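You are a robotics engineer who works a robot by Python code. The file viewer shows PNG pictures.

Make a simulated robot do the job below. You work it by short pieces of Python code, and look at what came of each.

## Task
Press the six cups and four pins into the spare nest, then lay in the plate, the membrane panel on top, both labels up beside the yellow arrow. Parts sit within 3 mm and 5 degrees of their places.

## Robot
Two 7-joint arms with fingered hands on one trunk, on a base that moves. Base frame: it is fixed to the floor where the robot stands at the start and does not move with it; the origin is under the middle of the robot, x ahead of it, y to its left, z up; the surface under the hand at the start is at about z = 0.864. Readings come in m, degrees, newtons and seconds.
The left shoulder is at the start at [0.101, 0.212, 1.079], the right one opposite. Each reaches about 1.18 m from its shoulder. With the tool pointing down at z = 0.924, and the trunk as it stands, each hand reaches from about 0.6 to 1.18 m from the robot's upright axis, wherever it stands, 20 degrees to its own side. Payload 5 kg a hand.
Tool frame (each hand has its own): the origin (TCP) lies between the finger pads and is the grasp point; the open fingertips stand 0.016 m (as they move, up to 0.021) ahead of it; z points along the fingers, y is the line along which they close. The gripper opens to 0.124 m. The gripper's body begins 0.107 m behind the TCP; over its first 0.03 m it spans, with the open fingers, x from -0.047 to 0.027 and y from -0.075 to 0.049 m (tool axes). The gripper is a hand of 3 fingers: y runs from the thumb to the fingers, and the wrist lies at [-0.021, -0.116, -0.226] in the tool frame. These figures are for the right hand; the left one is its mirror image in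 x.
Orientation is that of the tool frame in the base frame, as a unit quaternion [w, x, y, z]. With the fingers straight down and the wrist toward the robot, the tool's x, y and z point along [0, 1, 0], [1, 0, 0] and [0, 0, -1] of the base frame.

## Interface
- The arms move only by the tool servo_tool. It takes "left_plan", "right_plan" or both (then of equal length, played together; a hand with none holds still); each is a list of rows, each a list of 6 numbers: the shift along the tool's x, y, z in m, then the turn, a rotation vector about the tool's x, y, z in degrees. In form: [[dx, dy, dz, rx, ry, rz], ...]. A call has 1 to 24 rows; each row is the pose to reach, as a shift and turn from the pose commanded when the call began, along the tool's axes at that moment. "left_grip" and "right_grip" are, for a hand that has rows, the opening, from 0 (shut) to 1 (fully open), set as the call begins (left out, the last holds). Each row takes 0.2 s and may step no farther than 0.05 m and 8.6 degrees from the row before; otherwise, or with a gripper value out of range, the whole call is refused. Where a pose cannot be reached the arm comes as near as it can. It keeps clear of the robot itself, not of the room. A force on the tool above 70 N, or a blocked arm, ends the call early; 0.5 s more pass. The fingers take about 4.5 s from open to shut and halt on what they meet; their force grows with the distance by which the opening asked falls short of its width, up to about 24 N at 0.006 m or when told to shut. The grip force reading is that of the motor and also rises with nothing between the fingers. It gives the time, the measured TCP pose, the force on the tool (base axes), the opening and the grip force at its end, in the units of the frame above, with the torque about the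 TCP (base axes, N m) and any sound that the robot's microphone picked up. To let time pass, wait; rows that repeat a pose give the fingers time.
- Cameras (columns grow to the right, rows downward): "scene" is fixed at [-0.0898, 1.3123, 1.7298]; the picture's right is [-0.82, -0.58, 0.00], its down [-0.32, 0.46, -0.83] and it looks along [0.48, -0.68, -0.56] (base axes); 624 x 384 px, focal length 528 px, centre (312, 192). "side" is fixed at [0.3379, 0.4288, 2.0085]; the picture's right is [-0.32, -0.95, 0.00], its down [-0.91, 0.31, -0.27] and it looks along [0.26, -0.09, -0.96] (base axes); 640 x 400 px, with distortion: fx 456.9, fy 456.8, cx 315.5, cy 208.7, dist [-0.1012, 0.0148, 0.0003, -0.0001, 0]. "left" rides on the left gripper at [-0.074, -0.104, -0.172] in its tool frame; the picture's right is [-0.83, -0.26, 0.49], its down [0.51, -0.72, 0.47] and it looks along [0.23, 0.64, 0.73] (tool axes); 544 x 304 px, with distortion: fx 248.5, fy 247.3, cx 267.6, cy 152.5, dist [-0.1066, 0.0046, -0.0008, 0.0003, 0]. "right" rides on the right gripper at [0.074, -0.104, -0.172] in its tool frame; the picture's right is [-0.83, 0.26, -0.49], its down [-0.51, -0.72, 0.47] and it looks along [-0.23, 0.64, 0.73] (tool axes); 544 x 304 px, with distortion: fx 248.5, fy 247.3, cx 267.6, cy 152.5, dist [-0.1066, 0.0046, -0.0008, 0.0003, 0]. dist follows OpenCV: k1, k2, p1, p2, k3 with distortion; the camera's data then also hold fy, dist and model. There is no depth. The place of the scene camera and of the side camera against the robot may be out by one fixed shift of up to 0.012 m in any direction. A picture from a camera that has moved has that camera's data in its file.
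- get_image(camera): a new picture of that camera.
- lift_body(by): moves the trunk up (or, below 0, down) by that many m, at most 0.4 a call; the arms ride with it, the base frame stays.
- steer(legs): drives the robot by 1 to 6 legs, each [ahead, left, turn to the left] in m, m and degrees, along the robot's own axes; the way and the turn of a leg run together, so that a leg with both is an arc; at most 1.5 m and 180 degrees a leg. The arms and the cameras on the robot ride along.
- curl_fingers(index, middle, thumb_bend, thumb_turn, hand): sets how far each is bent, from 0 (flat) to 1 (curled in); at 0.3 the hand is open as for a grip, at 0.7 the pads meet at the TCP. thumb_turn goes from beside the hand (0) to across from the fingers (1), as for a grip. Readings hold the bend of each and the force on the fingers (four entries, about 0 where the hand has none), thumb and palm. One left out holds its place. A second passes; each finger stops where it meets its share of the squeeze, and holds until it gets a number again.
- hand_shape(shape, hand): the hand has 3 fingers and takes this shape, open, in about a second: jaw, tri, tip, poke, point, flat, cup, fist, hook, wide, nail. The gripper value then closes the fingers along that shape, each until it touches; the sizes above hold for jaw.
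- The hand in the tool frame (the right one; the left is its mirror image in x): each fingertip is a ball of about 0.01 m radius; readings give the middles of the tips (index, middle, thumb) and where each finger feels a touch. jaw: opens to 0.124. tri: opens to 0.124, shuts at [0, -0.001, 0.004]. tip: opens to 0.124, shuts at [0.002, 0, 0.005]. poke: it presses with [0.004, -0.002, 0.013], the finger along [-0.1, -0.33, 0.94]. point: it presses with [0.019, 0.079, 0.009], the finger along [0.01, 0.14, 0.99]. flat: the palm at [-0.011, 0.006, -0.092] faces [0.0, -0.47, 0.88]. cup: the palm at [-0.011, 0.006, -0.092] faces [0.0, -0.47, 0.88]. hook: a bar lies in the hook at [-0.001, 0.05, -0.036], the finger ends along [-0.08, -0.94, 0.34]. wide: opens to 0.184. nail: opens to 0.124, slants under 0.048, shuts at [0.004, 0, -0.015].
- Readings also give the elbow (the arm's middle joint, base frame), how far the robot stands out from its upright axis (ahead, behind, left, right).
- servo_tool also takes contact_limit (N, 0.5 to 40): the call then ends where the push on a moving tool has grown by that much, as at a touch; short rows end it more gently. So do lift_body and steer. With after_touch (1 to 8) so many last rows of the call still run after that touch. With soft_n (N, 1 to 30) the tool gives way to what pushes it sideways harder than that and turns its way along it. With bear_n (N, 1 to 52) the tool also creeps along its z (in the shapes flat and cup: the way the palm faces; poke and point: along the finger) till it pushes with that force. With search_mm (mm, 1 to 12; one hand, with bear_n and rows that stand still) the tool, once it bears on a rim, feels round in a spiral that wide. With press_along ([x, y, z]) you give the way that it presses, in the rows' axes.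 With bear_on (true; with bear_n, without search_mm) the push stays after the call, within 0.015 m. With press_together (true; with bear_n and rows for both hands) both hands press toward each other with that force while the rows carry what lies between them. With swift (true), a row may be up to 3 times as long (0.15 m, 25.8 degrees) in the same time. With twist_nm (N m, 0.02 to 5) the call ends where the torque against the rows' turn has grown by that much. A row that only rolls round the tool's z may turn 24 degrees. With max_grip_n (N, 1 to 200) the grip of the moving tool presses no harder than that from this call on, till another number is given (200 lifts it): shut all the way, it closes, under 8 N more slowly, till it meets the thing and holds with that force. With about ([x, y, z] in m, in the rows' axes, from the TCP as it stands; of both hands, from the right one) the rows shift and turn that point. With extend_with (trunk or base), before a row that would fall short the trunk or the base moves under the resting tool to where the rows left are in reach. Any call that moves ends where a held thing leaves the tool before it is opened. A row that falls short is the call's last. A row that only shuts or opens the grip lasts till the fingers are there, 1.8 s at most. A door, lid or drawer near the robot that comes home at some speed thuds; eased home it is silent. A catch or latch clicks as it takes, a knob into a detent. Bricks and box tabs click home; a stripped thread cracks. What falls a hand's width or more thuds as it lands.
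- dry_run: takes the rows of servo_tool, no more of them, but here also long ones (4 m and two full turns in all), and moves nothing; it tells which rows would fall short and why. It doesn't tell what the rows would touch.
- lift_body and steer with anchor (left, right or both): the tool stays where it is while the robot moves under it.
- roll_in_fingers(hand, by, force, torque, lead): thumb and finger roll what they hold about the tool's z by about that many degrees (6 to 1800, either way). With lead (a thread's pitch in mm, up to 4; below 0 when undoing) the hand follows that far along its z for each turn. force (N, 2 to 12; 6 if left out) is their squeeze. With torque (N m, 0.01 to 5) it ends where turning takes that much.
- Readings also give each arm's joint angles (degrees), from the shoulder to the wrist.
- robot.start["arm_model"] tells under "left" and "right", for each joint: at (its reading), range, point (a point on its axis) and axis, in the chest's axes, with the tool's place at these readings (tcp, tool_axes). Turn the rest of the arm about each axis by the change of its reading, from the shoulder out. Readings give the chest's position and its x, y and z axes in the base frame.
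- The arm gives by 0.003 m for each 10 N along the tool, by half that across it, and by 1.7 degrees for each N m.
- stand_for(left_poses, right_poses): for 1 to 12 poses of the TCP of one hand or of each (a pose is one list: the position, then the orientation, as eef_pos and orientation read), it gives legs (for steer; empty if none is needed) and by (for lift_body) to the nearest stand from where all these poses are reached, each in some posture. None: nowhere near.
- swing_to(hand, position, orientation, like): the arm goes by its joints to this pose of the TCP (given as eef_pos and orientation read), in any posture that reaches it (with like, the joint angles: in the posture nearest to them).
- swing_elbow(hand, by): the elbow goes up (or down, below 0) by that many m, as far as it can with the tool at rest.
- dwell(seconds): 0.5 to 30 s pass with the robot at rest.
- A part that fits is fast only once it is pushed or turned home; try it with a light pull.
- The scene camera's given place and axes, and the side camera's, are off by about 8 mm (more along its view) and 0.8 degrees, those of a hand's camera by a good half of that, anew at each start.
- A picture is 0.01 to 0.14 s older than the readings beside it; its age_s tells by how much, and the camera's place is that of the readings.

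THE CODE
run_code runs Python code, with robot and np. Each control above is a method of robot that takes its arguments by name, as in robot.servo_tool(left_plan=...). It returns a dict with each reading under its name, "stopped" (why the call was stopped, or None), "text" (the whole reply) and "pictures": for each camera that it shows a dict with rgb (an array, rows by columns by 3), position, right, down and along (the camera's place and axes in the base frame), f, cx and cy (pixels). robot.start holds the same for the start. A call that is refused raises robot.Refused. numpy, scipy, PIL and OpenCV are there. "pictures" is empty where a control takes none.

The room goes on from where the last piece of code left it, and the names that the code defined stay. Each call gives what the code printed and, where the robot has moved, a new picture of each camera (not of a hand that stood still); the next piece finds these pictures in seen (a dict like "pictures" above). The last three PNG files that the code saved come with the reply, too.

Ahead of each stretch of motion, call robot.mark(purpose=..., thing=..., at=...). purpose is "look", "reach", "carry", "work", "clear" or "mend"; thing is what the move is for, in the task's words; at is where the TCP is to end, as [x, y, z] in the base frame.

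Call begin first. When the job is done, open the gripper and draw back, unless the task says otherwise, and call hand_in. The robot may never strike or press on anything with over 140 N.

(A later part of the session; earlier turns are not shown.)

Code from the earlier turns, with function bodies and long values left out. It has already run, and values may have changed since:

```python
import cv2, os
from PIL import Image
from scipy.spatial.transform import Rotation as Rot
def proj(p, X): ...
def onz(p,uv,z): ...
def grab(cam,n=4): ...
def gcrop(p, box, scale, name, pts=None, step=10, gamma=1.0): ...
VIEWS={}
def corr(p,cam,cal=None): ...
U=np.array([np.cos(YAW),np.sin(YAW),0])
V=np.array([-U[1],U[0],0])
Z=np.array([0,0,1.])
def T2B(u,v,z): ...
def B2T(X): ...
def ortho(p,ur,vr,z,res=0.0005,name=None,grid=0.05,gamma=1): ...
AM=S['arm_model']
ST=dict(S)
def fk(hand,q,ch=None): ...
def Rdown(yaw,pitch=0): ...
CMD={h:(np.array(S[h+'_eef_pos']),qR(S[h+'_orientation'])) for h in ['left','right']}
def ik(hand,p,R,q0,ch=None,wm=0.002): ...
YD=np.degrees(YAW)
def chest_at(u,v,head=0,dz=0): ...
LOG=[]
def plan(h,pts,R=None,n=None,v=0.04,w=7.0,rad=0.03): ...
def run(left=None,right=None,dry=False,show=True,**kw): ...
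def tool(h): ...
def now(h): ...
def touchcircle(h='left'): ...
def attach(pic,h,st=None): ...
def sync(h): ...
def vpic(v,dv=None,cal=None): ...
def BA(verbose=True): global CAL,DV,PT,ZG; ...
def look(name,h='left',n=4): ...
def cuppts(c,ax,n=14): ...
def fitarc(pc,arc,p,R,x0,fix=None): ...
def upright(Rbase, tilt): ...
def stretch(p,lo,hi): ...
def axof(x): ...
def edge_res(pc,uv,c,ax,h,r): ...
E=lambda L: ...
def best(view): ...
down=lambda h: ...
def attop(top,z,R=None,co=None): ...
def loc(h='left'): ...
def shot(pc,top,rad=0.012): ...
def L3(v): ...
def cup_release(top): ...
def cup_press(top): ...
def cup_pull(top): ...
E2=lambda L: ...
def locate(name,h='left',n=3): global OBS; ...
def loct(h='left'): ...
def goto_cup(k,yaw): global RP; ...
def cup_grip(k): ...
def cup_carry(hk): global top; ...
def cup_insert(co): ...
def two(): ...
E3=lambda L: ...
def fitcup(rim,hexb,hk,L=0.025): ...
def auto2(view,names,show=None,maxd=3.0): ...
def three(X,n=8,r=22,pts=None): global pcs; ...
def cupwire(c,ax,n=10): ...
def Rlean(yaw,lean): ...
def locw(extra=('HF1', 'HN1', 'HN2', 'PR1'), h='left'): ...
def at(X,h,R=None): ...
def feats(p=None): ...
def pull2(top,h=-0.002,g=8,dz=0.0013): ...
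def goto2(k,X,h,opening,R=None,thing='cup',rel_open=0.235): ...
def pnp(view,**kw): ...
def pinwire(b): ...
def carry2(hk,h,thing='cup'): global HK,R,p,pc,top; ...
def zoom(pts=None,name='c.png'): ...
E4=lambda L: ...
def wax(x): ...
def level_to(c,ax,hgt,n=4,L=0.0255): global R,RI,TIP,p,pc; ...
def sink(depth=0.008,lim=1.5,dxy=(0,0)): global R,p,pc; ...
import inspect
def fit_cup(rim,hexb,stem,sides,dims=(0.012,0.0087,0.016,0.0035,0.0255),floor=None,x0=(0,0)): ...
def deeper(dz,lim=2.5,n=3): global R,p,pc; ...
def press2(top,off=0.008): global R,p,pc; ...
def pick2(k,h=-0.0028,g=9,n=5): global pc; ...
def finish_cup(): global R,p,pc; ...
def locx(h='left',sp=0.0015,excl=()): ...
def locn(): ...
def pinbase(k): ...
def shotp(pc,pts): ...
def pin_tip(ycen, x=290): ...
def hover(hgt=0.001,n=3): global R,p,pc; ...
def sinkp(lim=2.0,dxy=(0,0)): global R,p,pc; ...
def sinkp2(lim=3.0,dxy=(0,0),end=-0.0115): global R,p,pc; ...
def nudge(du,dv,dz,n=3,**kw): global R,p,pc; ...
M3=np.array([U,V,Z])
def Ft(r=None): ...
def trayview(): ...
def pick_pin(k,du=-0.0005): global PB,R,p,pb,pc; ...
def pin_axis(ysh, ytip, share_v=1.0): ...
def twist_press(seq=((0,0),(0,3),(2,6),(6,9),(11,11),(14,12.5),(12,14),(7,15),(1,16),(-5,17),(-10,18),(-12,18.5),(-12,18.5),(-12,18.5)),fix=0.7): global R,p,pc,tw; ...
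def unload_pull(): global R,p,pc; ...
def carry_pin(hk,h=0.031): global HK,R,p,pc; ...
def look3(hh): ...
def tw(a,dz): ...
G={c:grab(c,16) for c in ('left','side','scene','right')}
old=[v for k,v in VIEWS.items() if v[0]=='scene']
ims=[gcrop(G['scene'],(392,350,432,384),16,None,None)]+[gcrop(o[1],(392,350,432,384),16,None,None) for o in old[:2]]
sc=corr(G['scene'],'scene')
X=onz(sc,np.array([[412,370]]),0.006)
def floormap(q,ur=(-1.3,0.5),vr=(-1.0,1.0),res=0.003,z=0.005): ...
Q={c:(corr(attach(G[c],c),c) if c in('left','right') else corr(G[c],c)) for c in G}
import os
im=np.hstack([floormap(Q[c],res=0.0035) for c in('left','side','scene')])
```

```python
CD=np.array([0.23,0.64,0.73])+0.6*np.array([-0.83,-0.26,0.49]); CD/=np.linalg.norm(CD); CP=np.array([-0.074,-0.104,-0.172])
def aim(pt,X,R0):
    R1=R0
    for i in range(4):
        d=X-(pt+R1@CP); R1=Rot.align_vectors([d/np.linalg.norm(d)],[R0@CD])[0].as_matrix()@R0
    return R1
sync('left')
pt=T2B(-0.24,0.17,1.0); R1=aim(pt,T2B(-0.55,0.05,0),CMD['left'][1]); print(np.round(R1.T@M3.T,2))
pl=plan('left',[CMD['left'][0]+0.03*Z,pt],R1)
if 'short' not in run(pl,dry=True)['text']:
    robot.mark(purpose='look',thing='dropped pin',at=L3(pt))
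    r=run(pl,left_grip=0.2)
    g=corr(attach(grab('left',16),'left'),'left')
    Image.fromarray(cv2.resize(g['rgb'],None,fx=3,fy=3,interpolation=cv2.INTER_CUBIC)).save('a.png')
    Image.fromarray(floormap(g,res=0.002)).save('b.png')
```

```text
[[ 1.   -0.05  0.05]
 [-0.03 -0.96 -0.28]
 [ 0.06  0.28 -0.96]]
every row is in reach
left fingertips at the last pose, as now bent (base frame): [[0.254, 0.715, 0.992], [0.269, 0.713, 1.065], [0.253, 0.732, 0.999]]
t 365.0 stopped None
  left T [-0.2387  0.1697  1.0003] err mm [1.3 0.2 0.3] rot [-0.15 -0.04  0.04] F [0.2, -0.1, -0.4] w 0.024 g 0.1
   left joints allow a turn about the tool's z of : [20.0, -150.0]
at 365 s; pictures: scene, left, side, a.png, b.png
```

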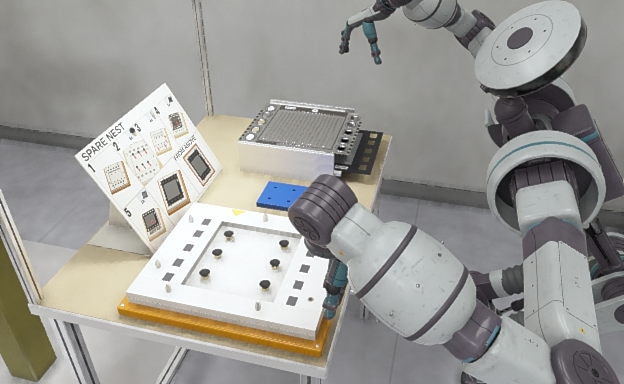

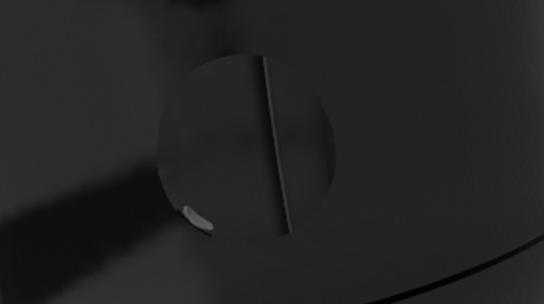

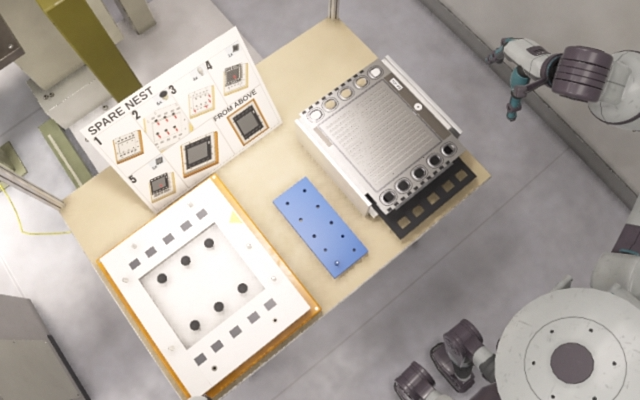

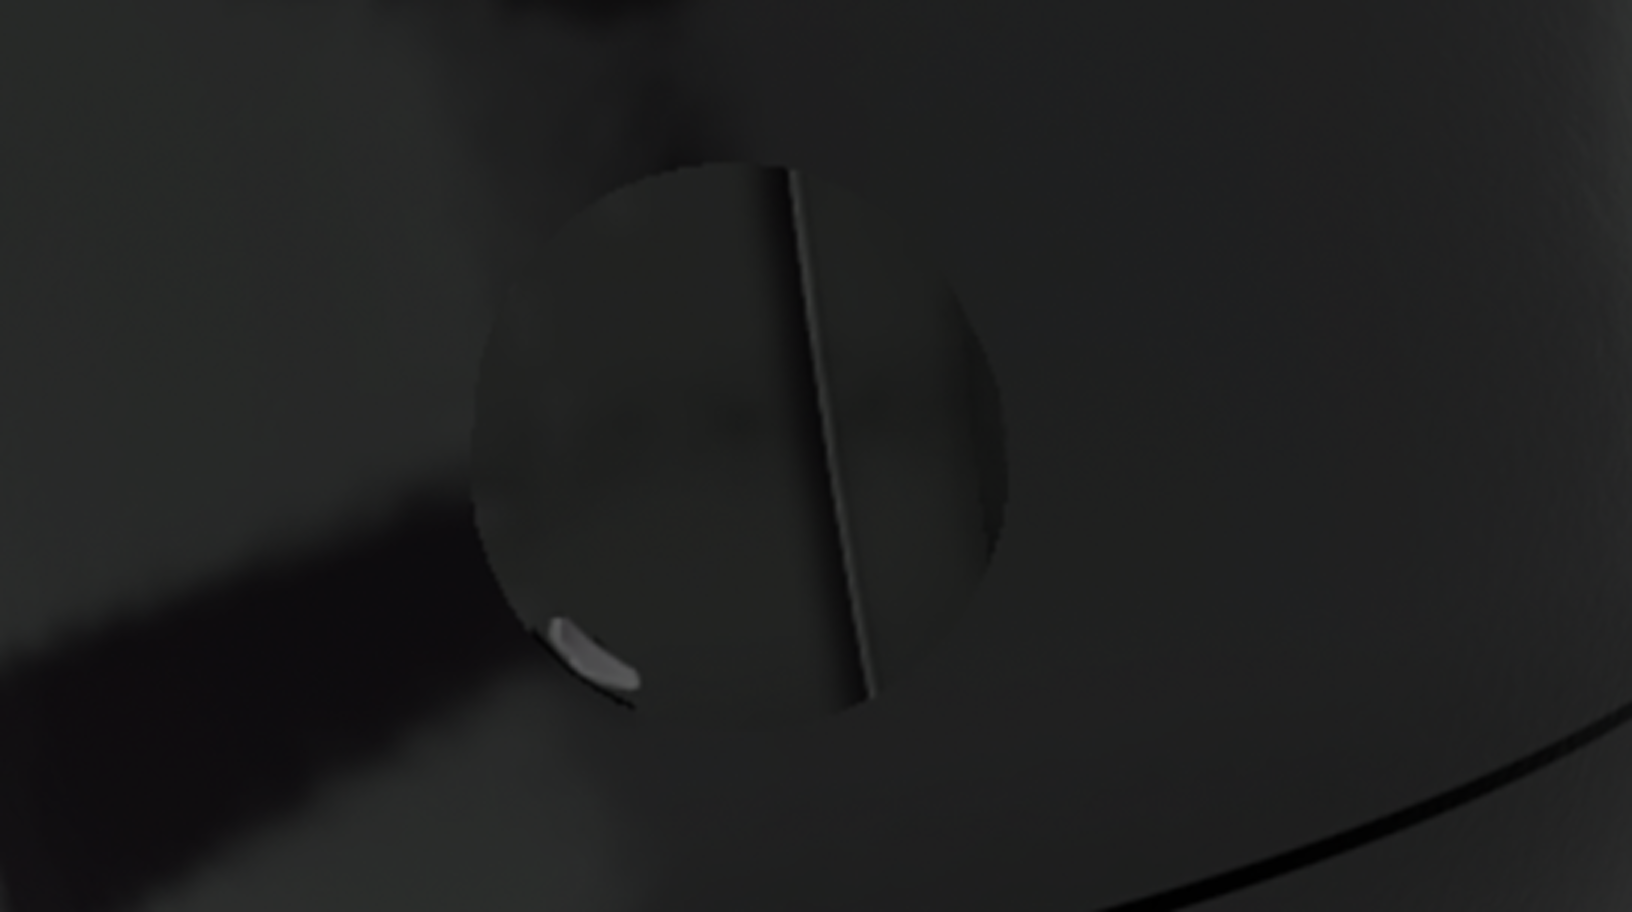

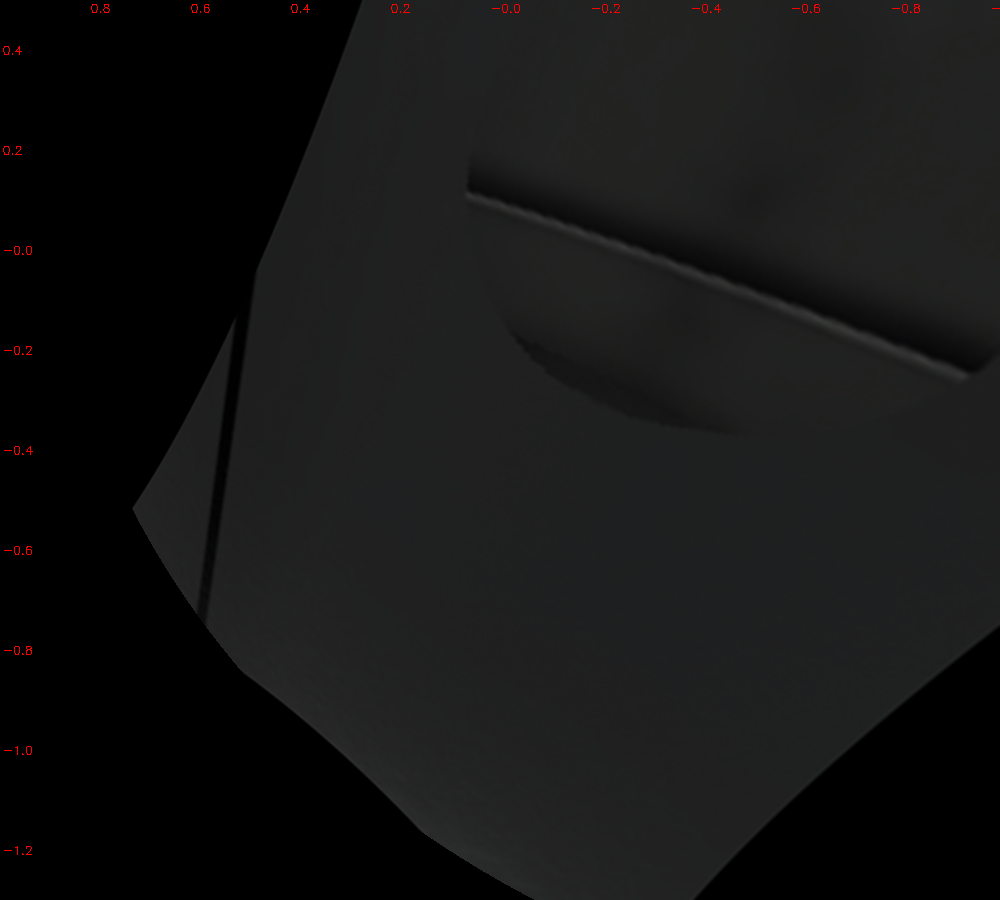

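```python
print(ST['left_joint angles'],AM['left']['range'],B2T(ST['left_elbow']))
qn=np.array(ST['left_joint angles']); pp,RR,pts=fk('left',qn); print(np.round([B2T(x) for x in pts],3))
gl=corr(attach(grab('left',1),'left'),'left'); pt0,Rt0=tool('left')
CAMT={k:Rt0.T@gl[k] for k in('right','down','along')}; CAMT['position']=Rt0.T@(gl['position']-pt0)
def camat(p_,R_):
    q={k:v for k,v in gl.items()}
    for k in('right','down','along'): q[k]=R_@CAMT[k]
    q['position']=p_+R_@CAMT['position']; return q
def segdist(o,D,L,a,b):
    best=np.full(len(D),9.)
    for s in np.linspace(0,1,10):
        c=a+s*(b-a)-o; t=np.clip(D@c,0,L); best=np.minimum(best,np.linalg.norm(D*t[:,None]-c,axis=1))
    return best
uu,vv=np.meshgrid(np.arange(-1.3,0.3,0.05),np.arange(-0.8,0.9,0.05)); FX=T2B(0,0,0)+uu.reshape(-1,1)*U+vv.reshape(-1,1)*V
FW=np.exp(-((uu+0.55)**2+(vv-0.05)**2)/2/0.3**2).ravel(); FW/=FW.sum()
def visible(p_,R_,pts,X=None):
    X=FX if X is None else X
    q=camat(p_,R_); o=q['position']; D=X-o; L=np.linalg.norm(D,axis=1); D=D/L[:,None]; w=proj(q,X)
    ok=(D@q['along']>0.58)&(w[:,0]>2)&(w[:,0]<541)&(w[:,1]>2)&(w[:,1]<301)&((w[:,0]>290)|(w[:,1]<80)|((w[:,0]>250)&(w[:,1]<150)))
    el,wr,sh=pts[3],pts[5],pts[1]
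    ok&=segdist(o,D,L,el,el+0.7*(wr-el))>0.085; ok&=segdist(o,D,L,el+0.7*(wr-el),wr)>0.055; ok&=segdist(o,D,L,sh,el)>0.07
    ok&=segdist(o,D,L,T2B(-0.72,-0.4,0),T2B(-0.68,-0.4,1.2))>0.18
    return ok,L
res=[]; rng=np.random.default_rng(0)
for i in range(260):
    pt=T2B(rng.uniform(-0.5,-0.2),rng.uniform(-0.1,0.45),rng.uniform(0.7,1.05))
    if B2T(pt)[0]>-0.33 and pt[2]<0.98: continue
    R1=aim(pt,T2B(-0.55+rng.normal()*0.1,0.05+rng.normal()*0.1,0),Rdown(YD+rng.uniform(-100,20)))
    q,e,pts=ik('left',pt,R1,qn)
    if e>0.003: continue
    ok,L=visible(pt,R1,pts); res.append(((FW*ok).sum(),np.round(B2T(pt),2),np.degrees(Rot.from_matrix(R1@Rt0.T).magnitude()),np.round(q),pt,R1,np.round(B2T(pts[3]),2)))
res.sort(key=lambda x:-x[0])
for x in res[:12]: print(round(x[0],2),x[1],round(x[2]),x[3],x[6])
```

```text
[12.7, 83.5, 51.5, 108.8, 113.9, -108.8, -69.3] [[-66.0, 170.0], [-23.0, 147.0], [-147.0, 147.0], [2.0, 144.0], [-164.0, 164.0], [-115.0, 115.0], [-172.0, 172.0]] [-0.6162  0.2878  1.0429]
[[-0.625 -0.274  1.076]
 [-0.625 -0.19   1.076]
 [-0.632 -0.047  1.061]
 [-0.616  0.289  1.042]
 [-0.487  0.29   1.11 ]
 [-0.23   0.22   1.25 ]
 [-0.229  0.2    1.199]]
0.9 [-0.24  0.44  1.04] 94 [ 36. 111.  -4.  70. 106. -94. -22.] [-0.59  0.26  1.24]
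0.89 [-0.21  0.22  1.04] 96 [ 41. 119.  -3. 101. 110. -87.   8.] [-0.61  0.23  1.31]
0.89 [-0.29  0.35  1.04] 104 [ -64.   84.  126.   89.   89. -115.    2.] [-0.64  0.29  1.1 ]
0.89 [-0.25  0.27  0.99] 97 [ -25.   88.   83.   98.   89. -115.    5.] [-0.61  0.29  1.08]
0.89 [-0.25  0.19  1.03] 103 [ 50. 120. -10. 111. 107. -87.  20.] [-0.64  0.23  1.31]
0.88 [-0.26  0.41  1.02] 95 [   0.   89.   63.   75.   87. -114.  -15.] [-0.6   0.29  1.08]
0.88 [-0.23  0.16  1.  ] 81 [ 44. 117.  -5. 112. 108. -84.   3.] [-0.62  0.24  1.29]
0.88 [-0.33  0.21  1.03] 96 [ -63.   79.  125.  119.   90. -115.   14.] [-0.68  0.29  1.11]
0.88 [-0.48  0.25  0.99] 97 [ -45.   57.  111.  124.   95. -109.    2.] [-0.86  0.23  1.06]
0.88 [-0.34  0.14  1.03] 65 [ -36.   81.  105.  128.   97. -115.   -5.] [-0.66  0.29  1.07]
0.87 [-0.22 -0.03  1.  ] 44 [ 20. 118.  30. 128. 109. -82.  -8.] [-0.53  0.23  1.29]
0.87 [-0.26  0.12  1.  ] 94 [ 48. 119.  -7. 123. 102. -84.  24.] [-0.64  0.23  1.31]
at 365 s; pictures: none, as the robot has not moved
```

```python
x=res[10]; pt,R1=x[4],x[5]; print(np.round(R1.T@M3.T,2))
pl=plan('left',[pt],R1)
if 'short' not in run(pl,dry=True)['text']:
    robot.mark(purpose='look',thing='dropped pin',at=L3(pt))
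    r=run(pl); print(ST['left_joint angles'])
    g=corr(attach(grab('left',16),'left'),'left')
    Image.fromarray(cv2.resize(g['rgb'],None,fx=3,fy=3,interpolation=cv2.INTER_CUBIC)).save('a.png')
    Image.fromarray(floormap(g,res=0.002)).save('b.png')
```

```text
[[ 0.82  0.55  0.14]
 [ 0.52 -0.61 -0.6 ]
 [-0.24  0.57 -0.79]]
every row is in reach
left fingertips at the last pose, as now bent (base frame): [[0.358, 0.535, 0.985], [0.374, 0.53, 1.052], [0.328, 0.554, 1.013]]
t 367.1 stopped None
  left T [-0.2175 -0.0317  1.0013] err mm [-0.1 -1.6 -1.4] rot [0.18 0.02 0.11] F [-0.2, -0.4, -0.3] w 0.024 g 0.1
   left joints allow a turn about the tool's z of : [130.0, -120.0]
[6.4, 110.7, 47.9, 128.1, 105.1, -90.7, -4.7]
at 367 s; pictures: scene, left, side, a.png, b.png
```

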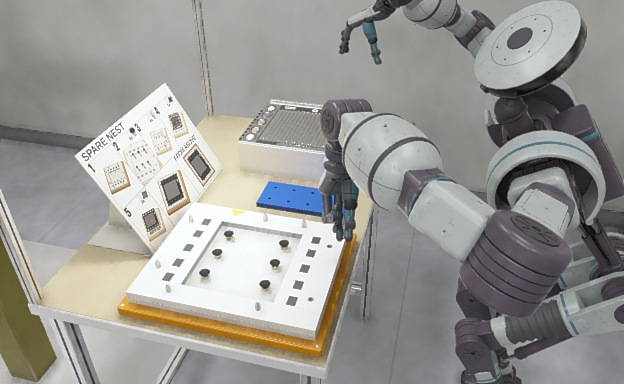

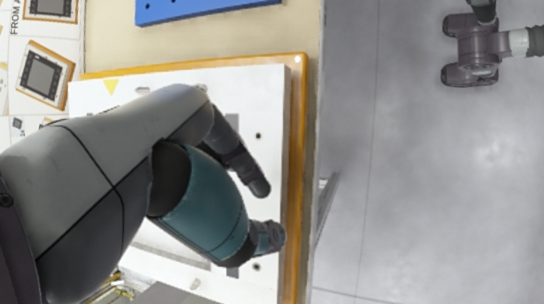

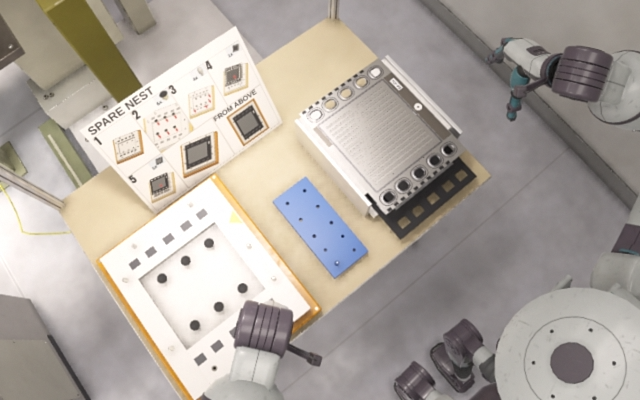

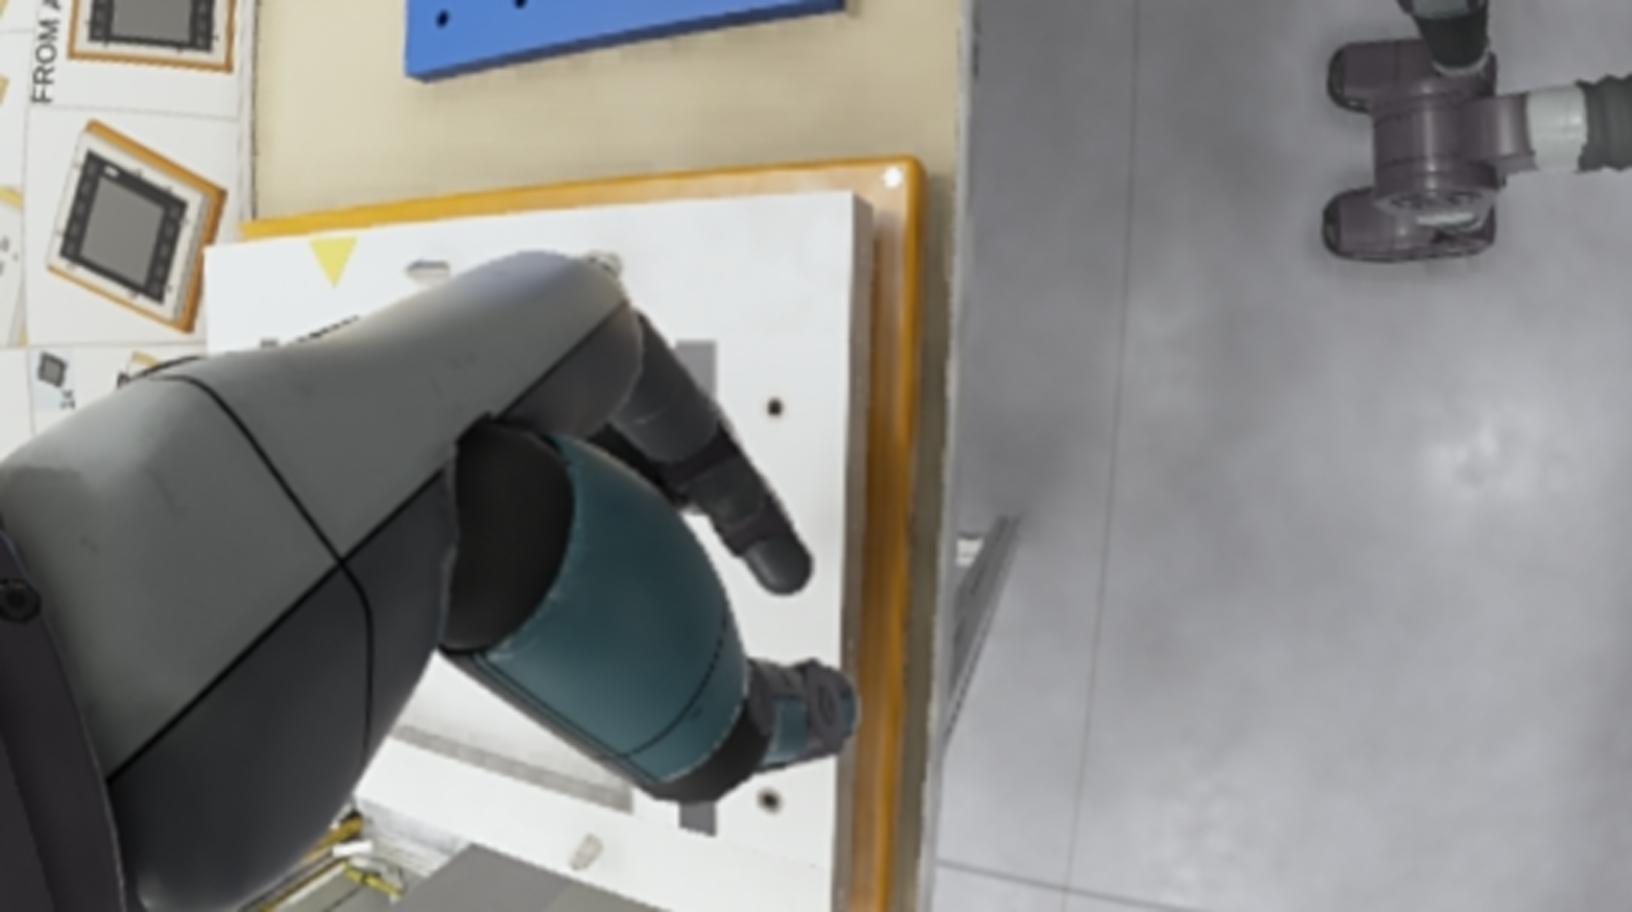

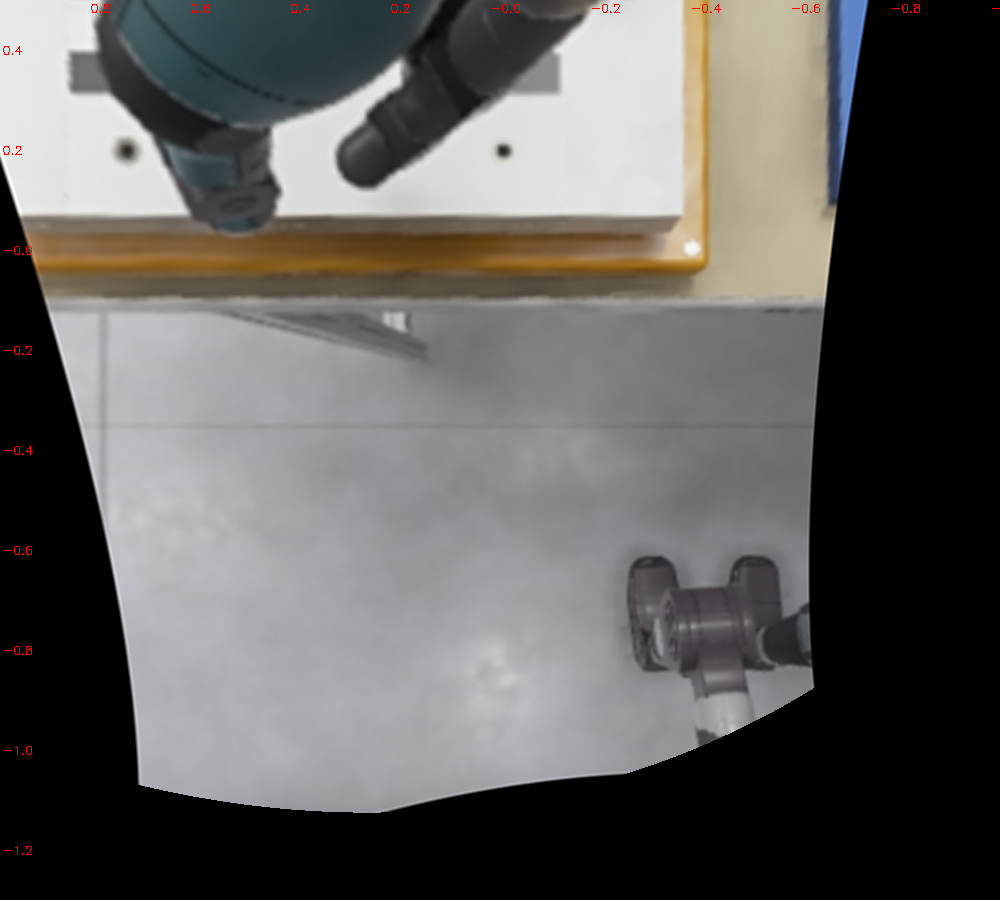

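```python
g=corr(attach(grab('left',40),'left'),'left'); GF=[g]
def dog(g,box,s=5,gain=14):
    im=g['rgbf'].astype(np.float32); d=cv2.GaussianBlur(im,(0,0),0.6)-cv2.GaussianBlur(im,(0,0),4)
    return gcrop(np.clip(128+gain*d,0,255).astype(np.uint8),box,s,None,step=20)
Image.fromarray(dog(g,(300,0,544,304),4)).save('a.png')
Image.fromarray(dog(Q['left'],(330,0,544,304),4)).save('b.png')
print([(l['time_s'],l.get('heard')) for l in LOG[-5:]])
```

```text
[(358.6, None), (360.1, None), (361.2, None), (365.0, None), (367.1, None)]
at 367 s; pictures: a.png, b.png
```

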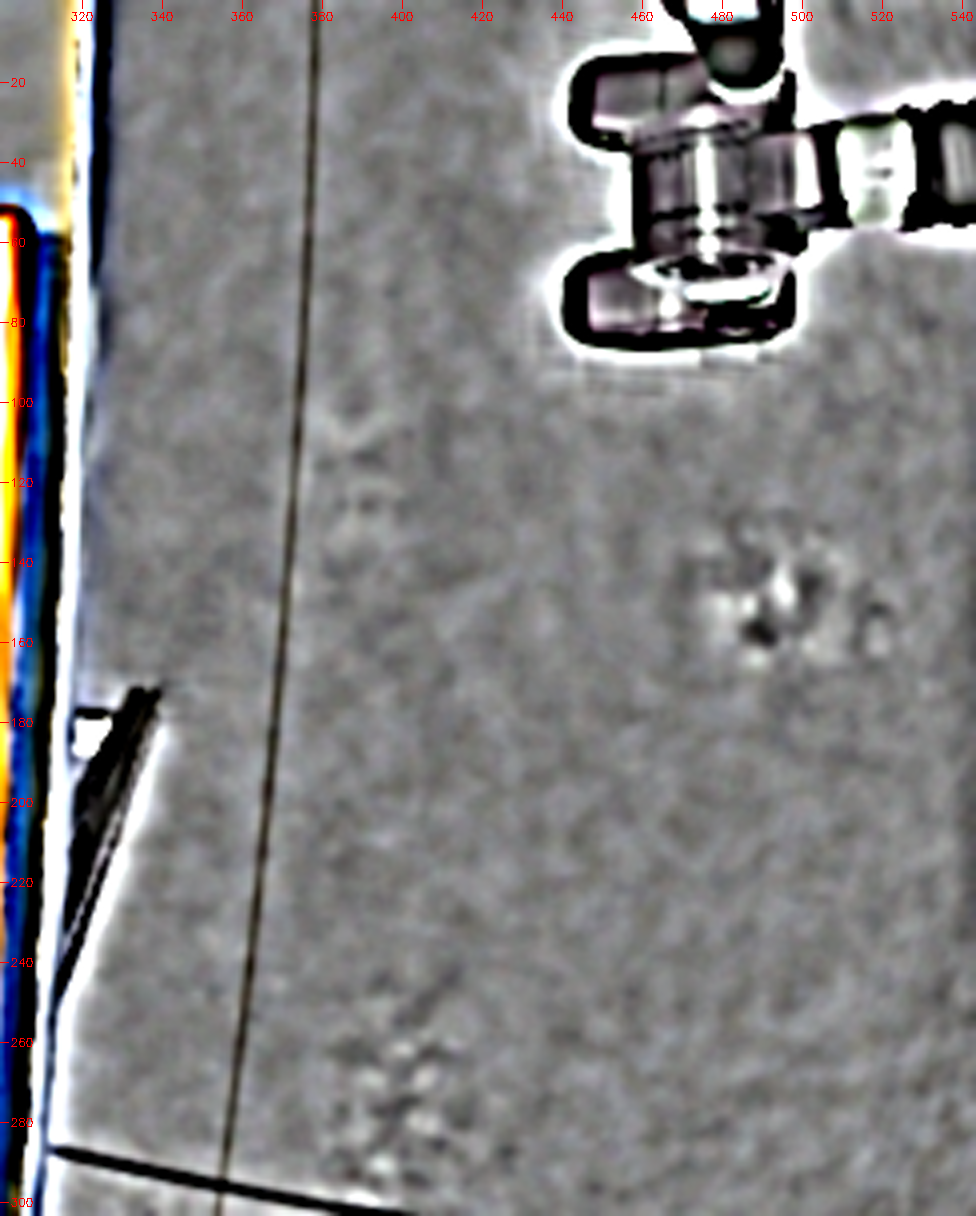

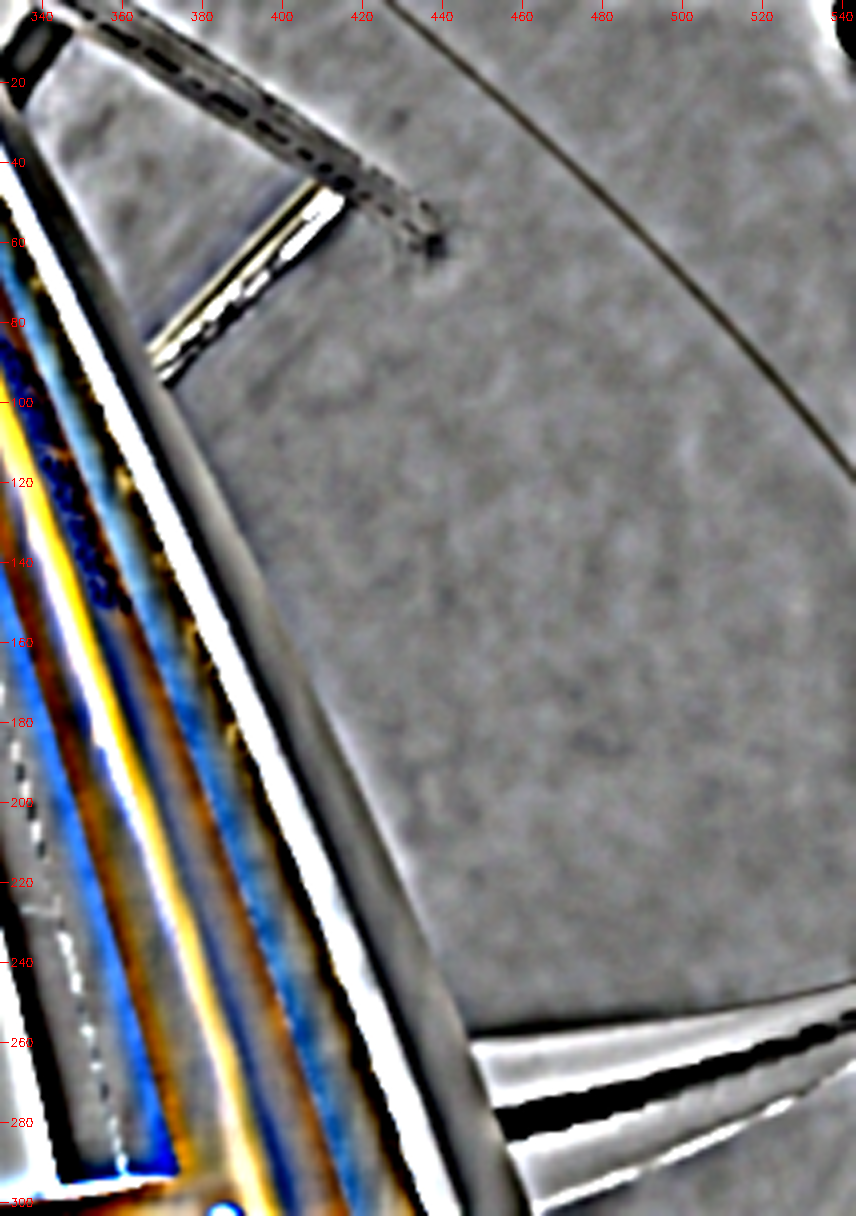

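```python
qn=np.array(ST['left_joint angles']); pt0,Rt0=tool('left')
def search_view(cu,cv,sig,box,n=300,yaws=(-100,120)):
    global FX,FW
    uu,vv=np.meshgrid(np.arange(cu-2.5*sig,cu+2.5*sig,sig/6),np.arange(cv-2.5*sig,cv+2.5*sig,sig/6)); FX=T2B(0,0,0)+uu.reshape(-1,1)*U+vv.reshape(-1,1)*V
    FW=np.exp(-((uu-cu)**2+(vv-cv)**2)/2/sig**2).ravel(); FW/=FW.sum(); res=[]
    for i in range(n):
        pt=T2B(*[rng.uniform(*b) for b in box])
        R1=aim(pt,T2B(cu+rng.normal()*0.1,cv+rng.normal()*0.1,0),Rdown(YD+rng.uniform(*yaws)))
        q,e,pts=ik('left',pt,R1,qn)
        if e>0.003: continue
        ok,L=visible(pt,R1,pts); ang=np.degrees(Rot.from_matrix(R1@Rt0.T).magnitude())
        res.append(((FW*ok).sum()-ang/500-np.abs(q-qn).max()/700,np.round(B2T(pt),2),ang,np.round(q),pt,R1,round((FW*ok).sum(),2)))
    res.sort(key=lambda x:-x[0])
    for x in res[:8]: print(round(x[0],2),x[1],round(x[2]),x[3],x[6])
    return res
res=search_view(-1.25,0.05,0.38,((-0.75,-0.35),(0.1,0.5),(0.8,1.1)))
```

```text
0.71 [-0.48  0.21  1.05] 37 [ 76. 132. -39. 122. 119. -99. -25.] 0.91
0.7 [-0.53  0.26  1.02] 33 [ 89. 134. -52. 122. 112. -97. -35.] 0.91
0.69 [-0.45  0.15  1.08] 46 [  66.  131.  -26.  124.  124. -102.   -8.] 0.88
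0.68 [-0.38  0.37  1.  ] 55 [ 38. 125. -30.  87. 119. -97. -32.] 0.9
0.66 [-0.36  0.28  0.85] 61 [ 31. 118. -26. 103. 108. -85.  -1.] 0.89
0.66 [-0.43  0.15  1.  ] 44 [ 59. 128. -25. 131. 109. -94.   1.] 0.85
0.66 [-0.36  0.38  0.86] 68 [ 22. 118. -24.  86. 111. -88. -10.] 0.9
0.66 [-0.58  0.34  1.01] 47 [ 80. 136. -59. 110. 110. -96. -37.] 0.9
at 367 s; pictures: none, as the robot has not moved
```

```python
def lookfrom(pt,R1,via=()):
    global g
    pl=plan('left',list(via)+[pt],R1)
    if 'short' in run(pl,dry=True)['text']: return
    robot.mark(purpose='look',thing='dropped pin',at=L3(pt))
    r=run(pl); print(ST['left_joint angles'])
    g=corr(attach(grab('left',30),'left'),'left'); GF.append(g)
    Image.fromarray(dog(g,(0,0,544,304),3,8)).save('a.png')
    Image.fromarray(floormap(g,ur=(-2.6,0.2),vr=(-1.4,1.4),res=0.003)).save('b.png')
lookfrom(res[0][4],res[0][5])
```

```text
every row is in reach
left fingertips at the last pose, as now bent (base frame): [[0.025, 0.675, 1.031], [0.062, 0.692, 1.087], [0.001, 0.683, 1.068]]
t 372.0 stopped None
  left T [-0.4796  0.2118  1.0533] err mm [-1.1  0.9  1. ] rot [ 0.04 -0.13 -0.32] F [-0.4, -0.5, -0.2] w 0.024 g 0.1
   left joints allow a turn about the tool's z of : [110.0, -140.0]
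[77.4, 130.9, -39.2, 121.5, 117.8, -100.5, -25.3]
at 372 s; pictures: scene, left, side, a.png, b.png
```

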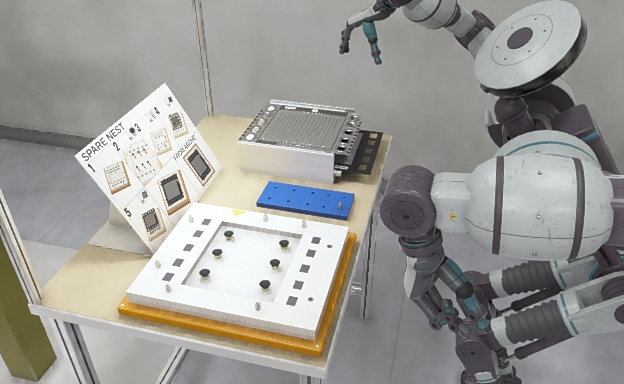

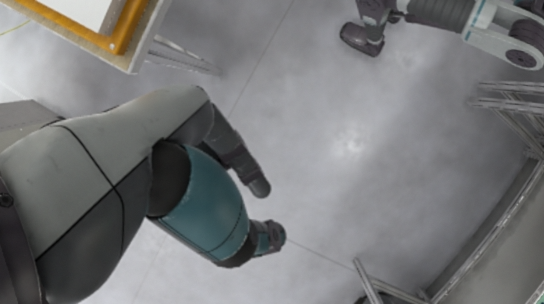

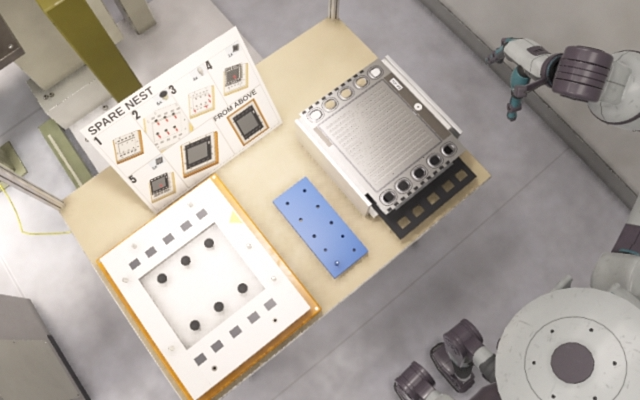

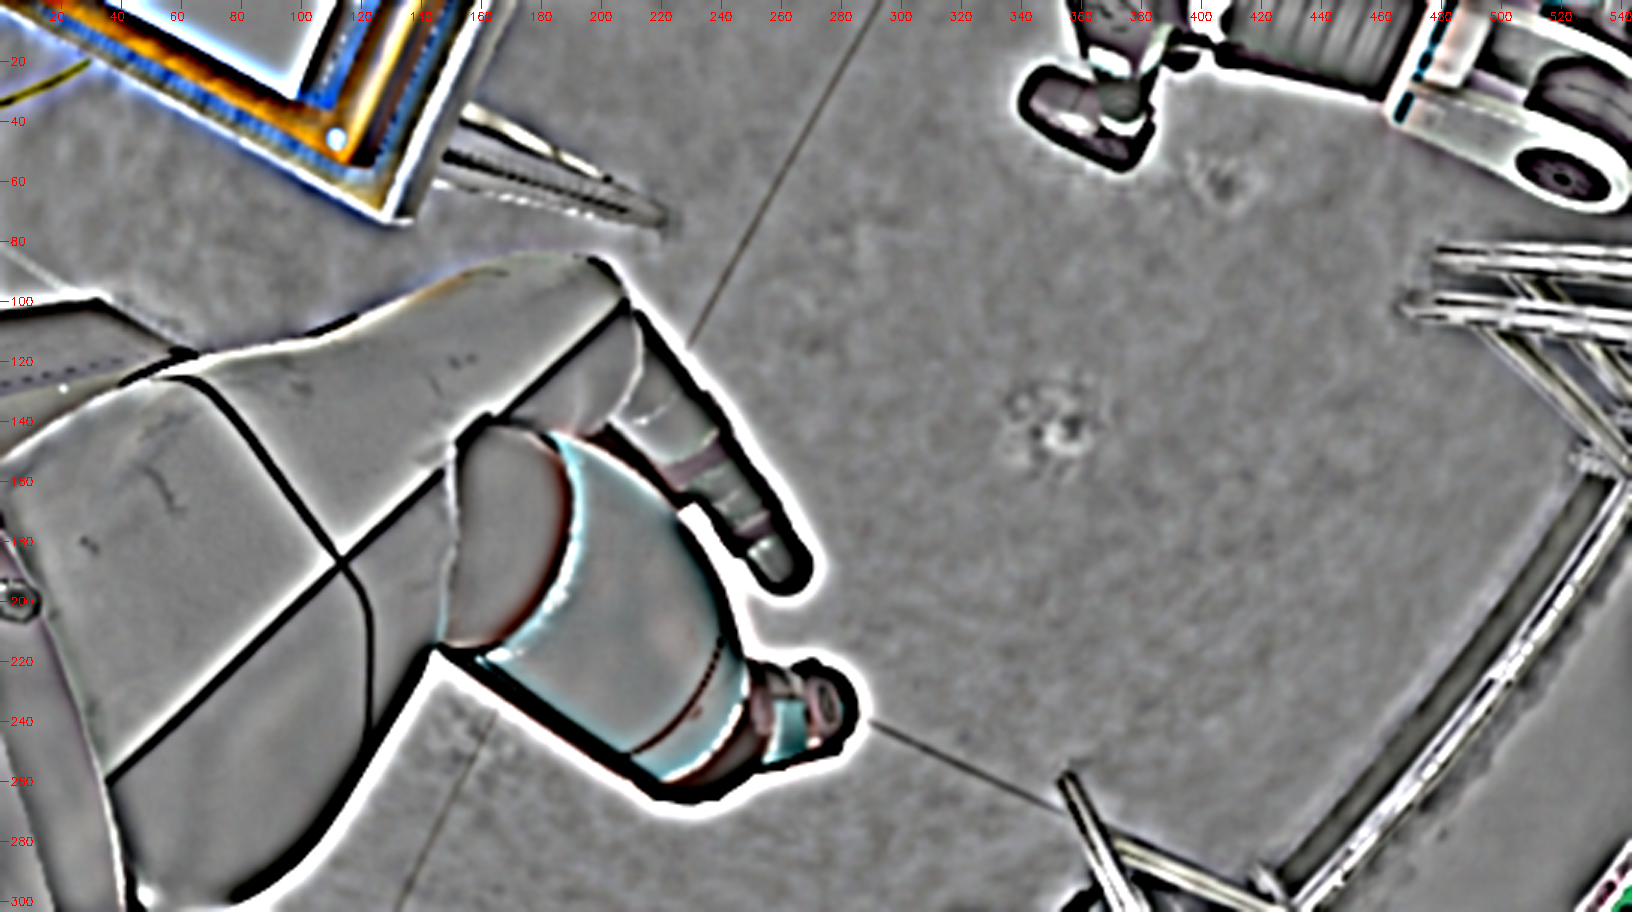

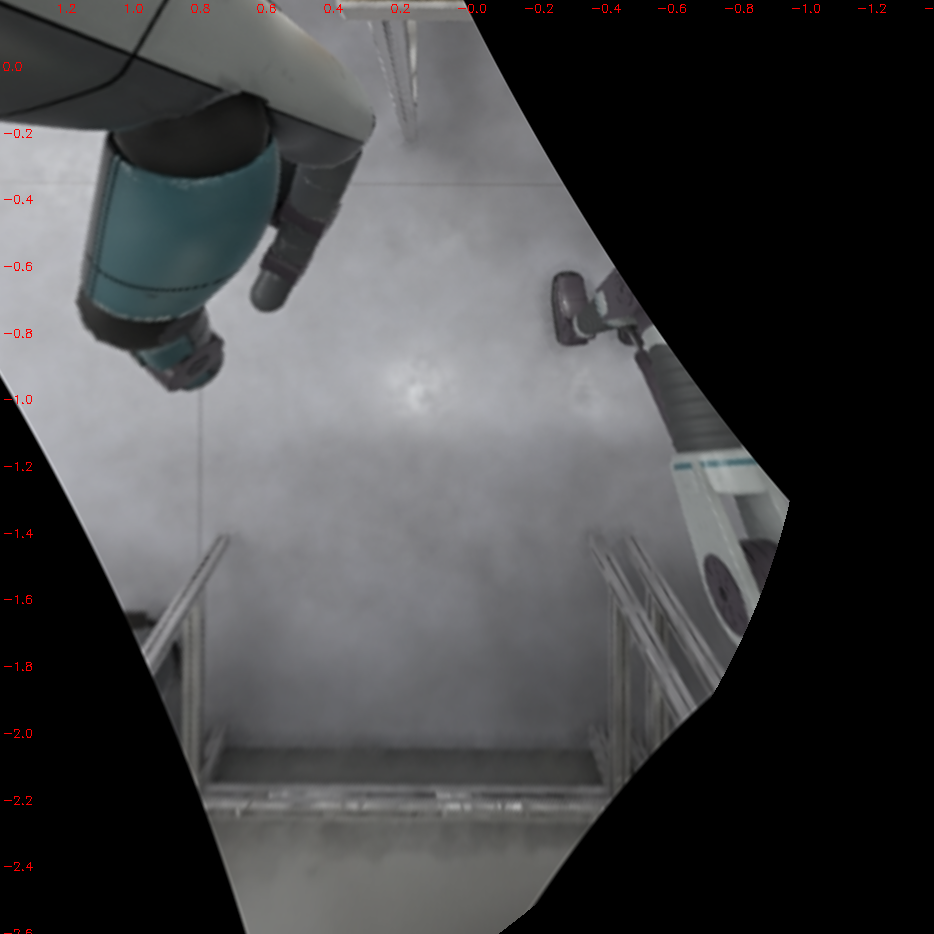

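```python
G={c:grab(c,24) for c in ('side','scene')}
for c,n in(('side','a.png'),('scene','b.png')):
    a=G[c]['rgbf'].astype(np.float32); b=VIEWS[c+'0'][1]['rgbf'].astype(np.float32)
    d=np.log(a+8)-np.log(b+8); d=cv2.GaussianBlur(d,(0,0),0.6); d8=np.clip(128+d*200,0,255).astype(np.uint8); bg=cv2.medianBlur(d8,21).astype(np.float32)
    out=np.clip(128+(128+d*200-bg)*6,0,255).astype(np.uint8)
    Image.fromarray(cv2.resize(out,None,fx=2.7,fy=2.7,interpolation=cv2.INTER_CUBIC)).save(n)
```

```text
at 372 s; pictures: a.png, b.png
```

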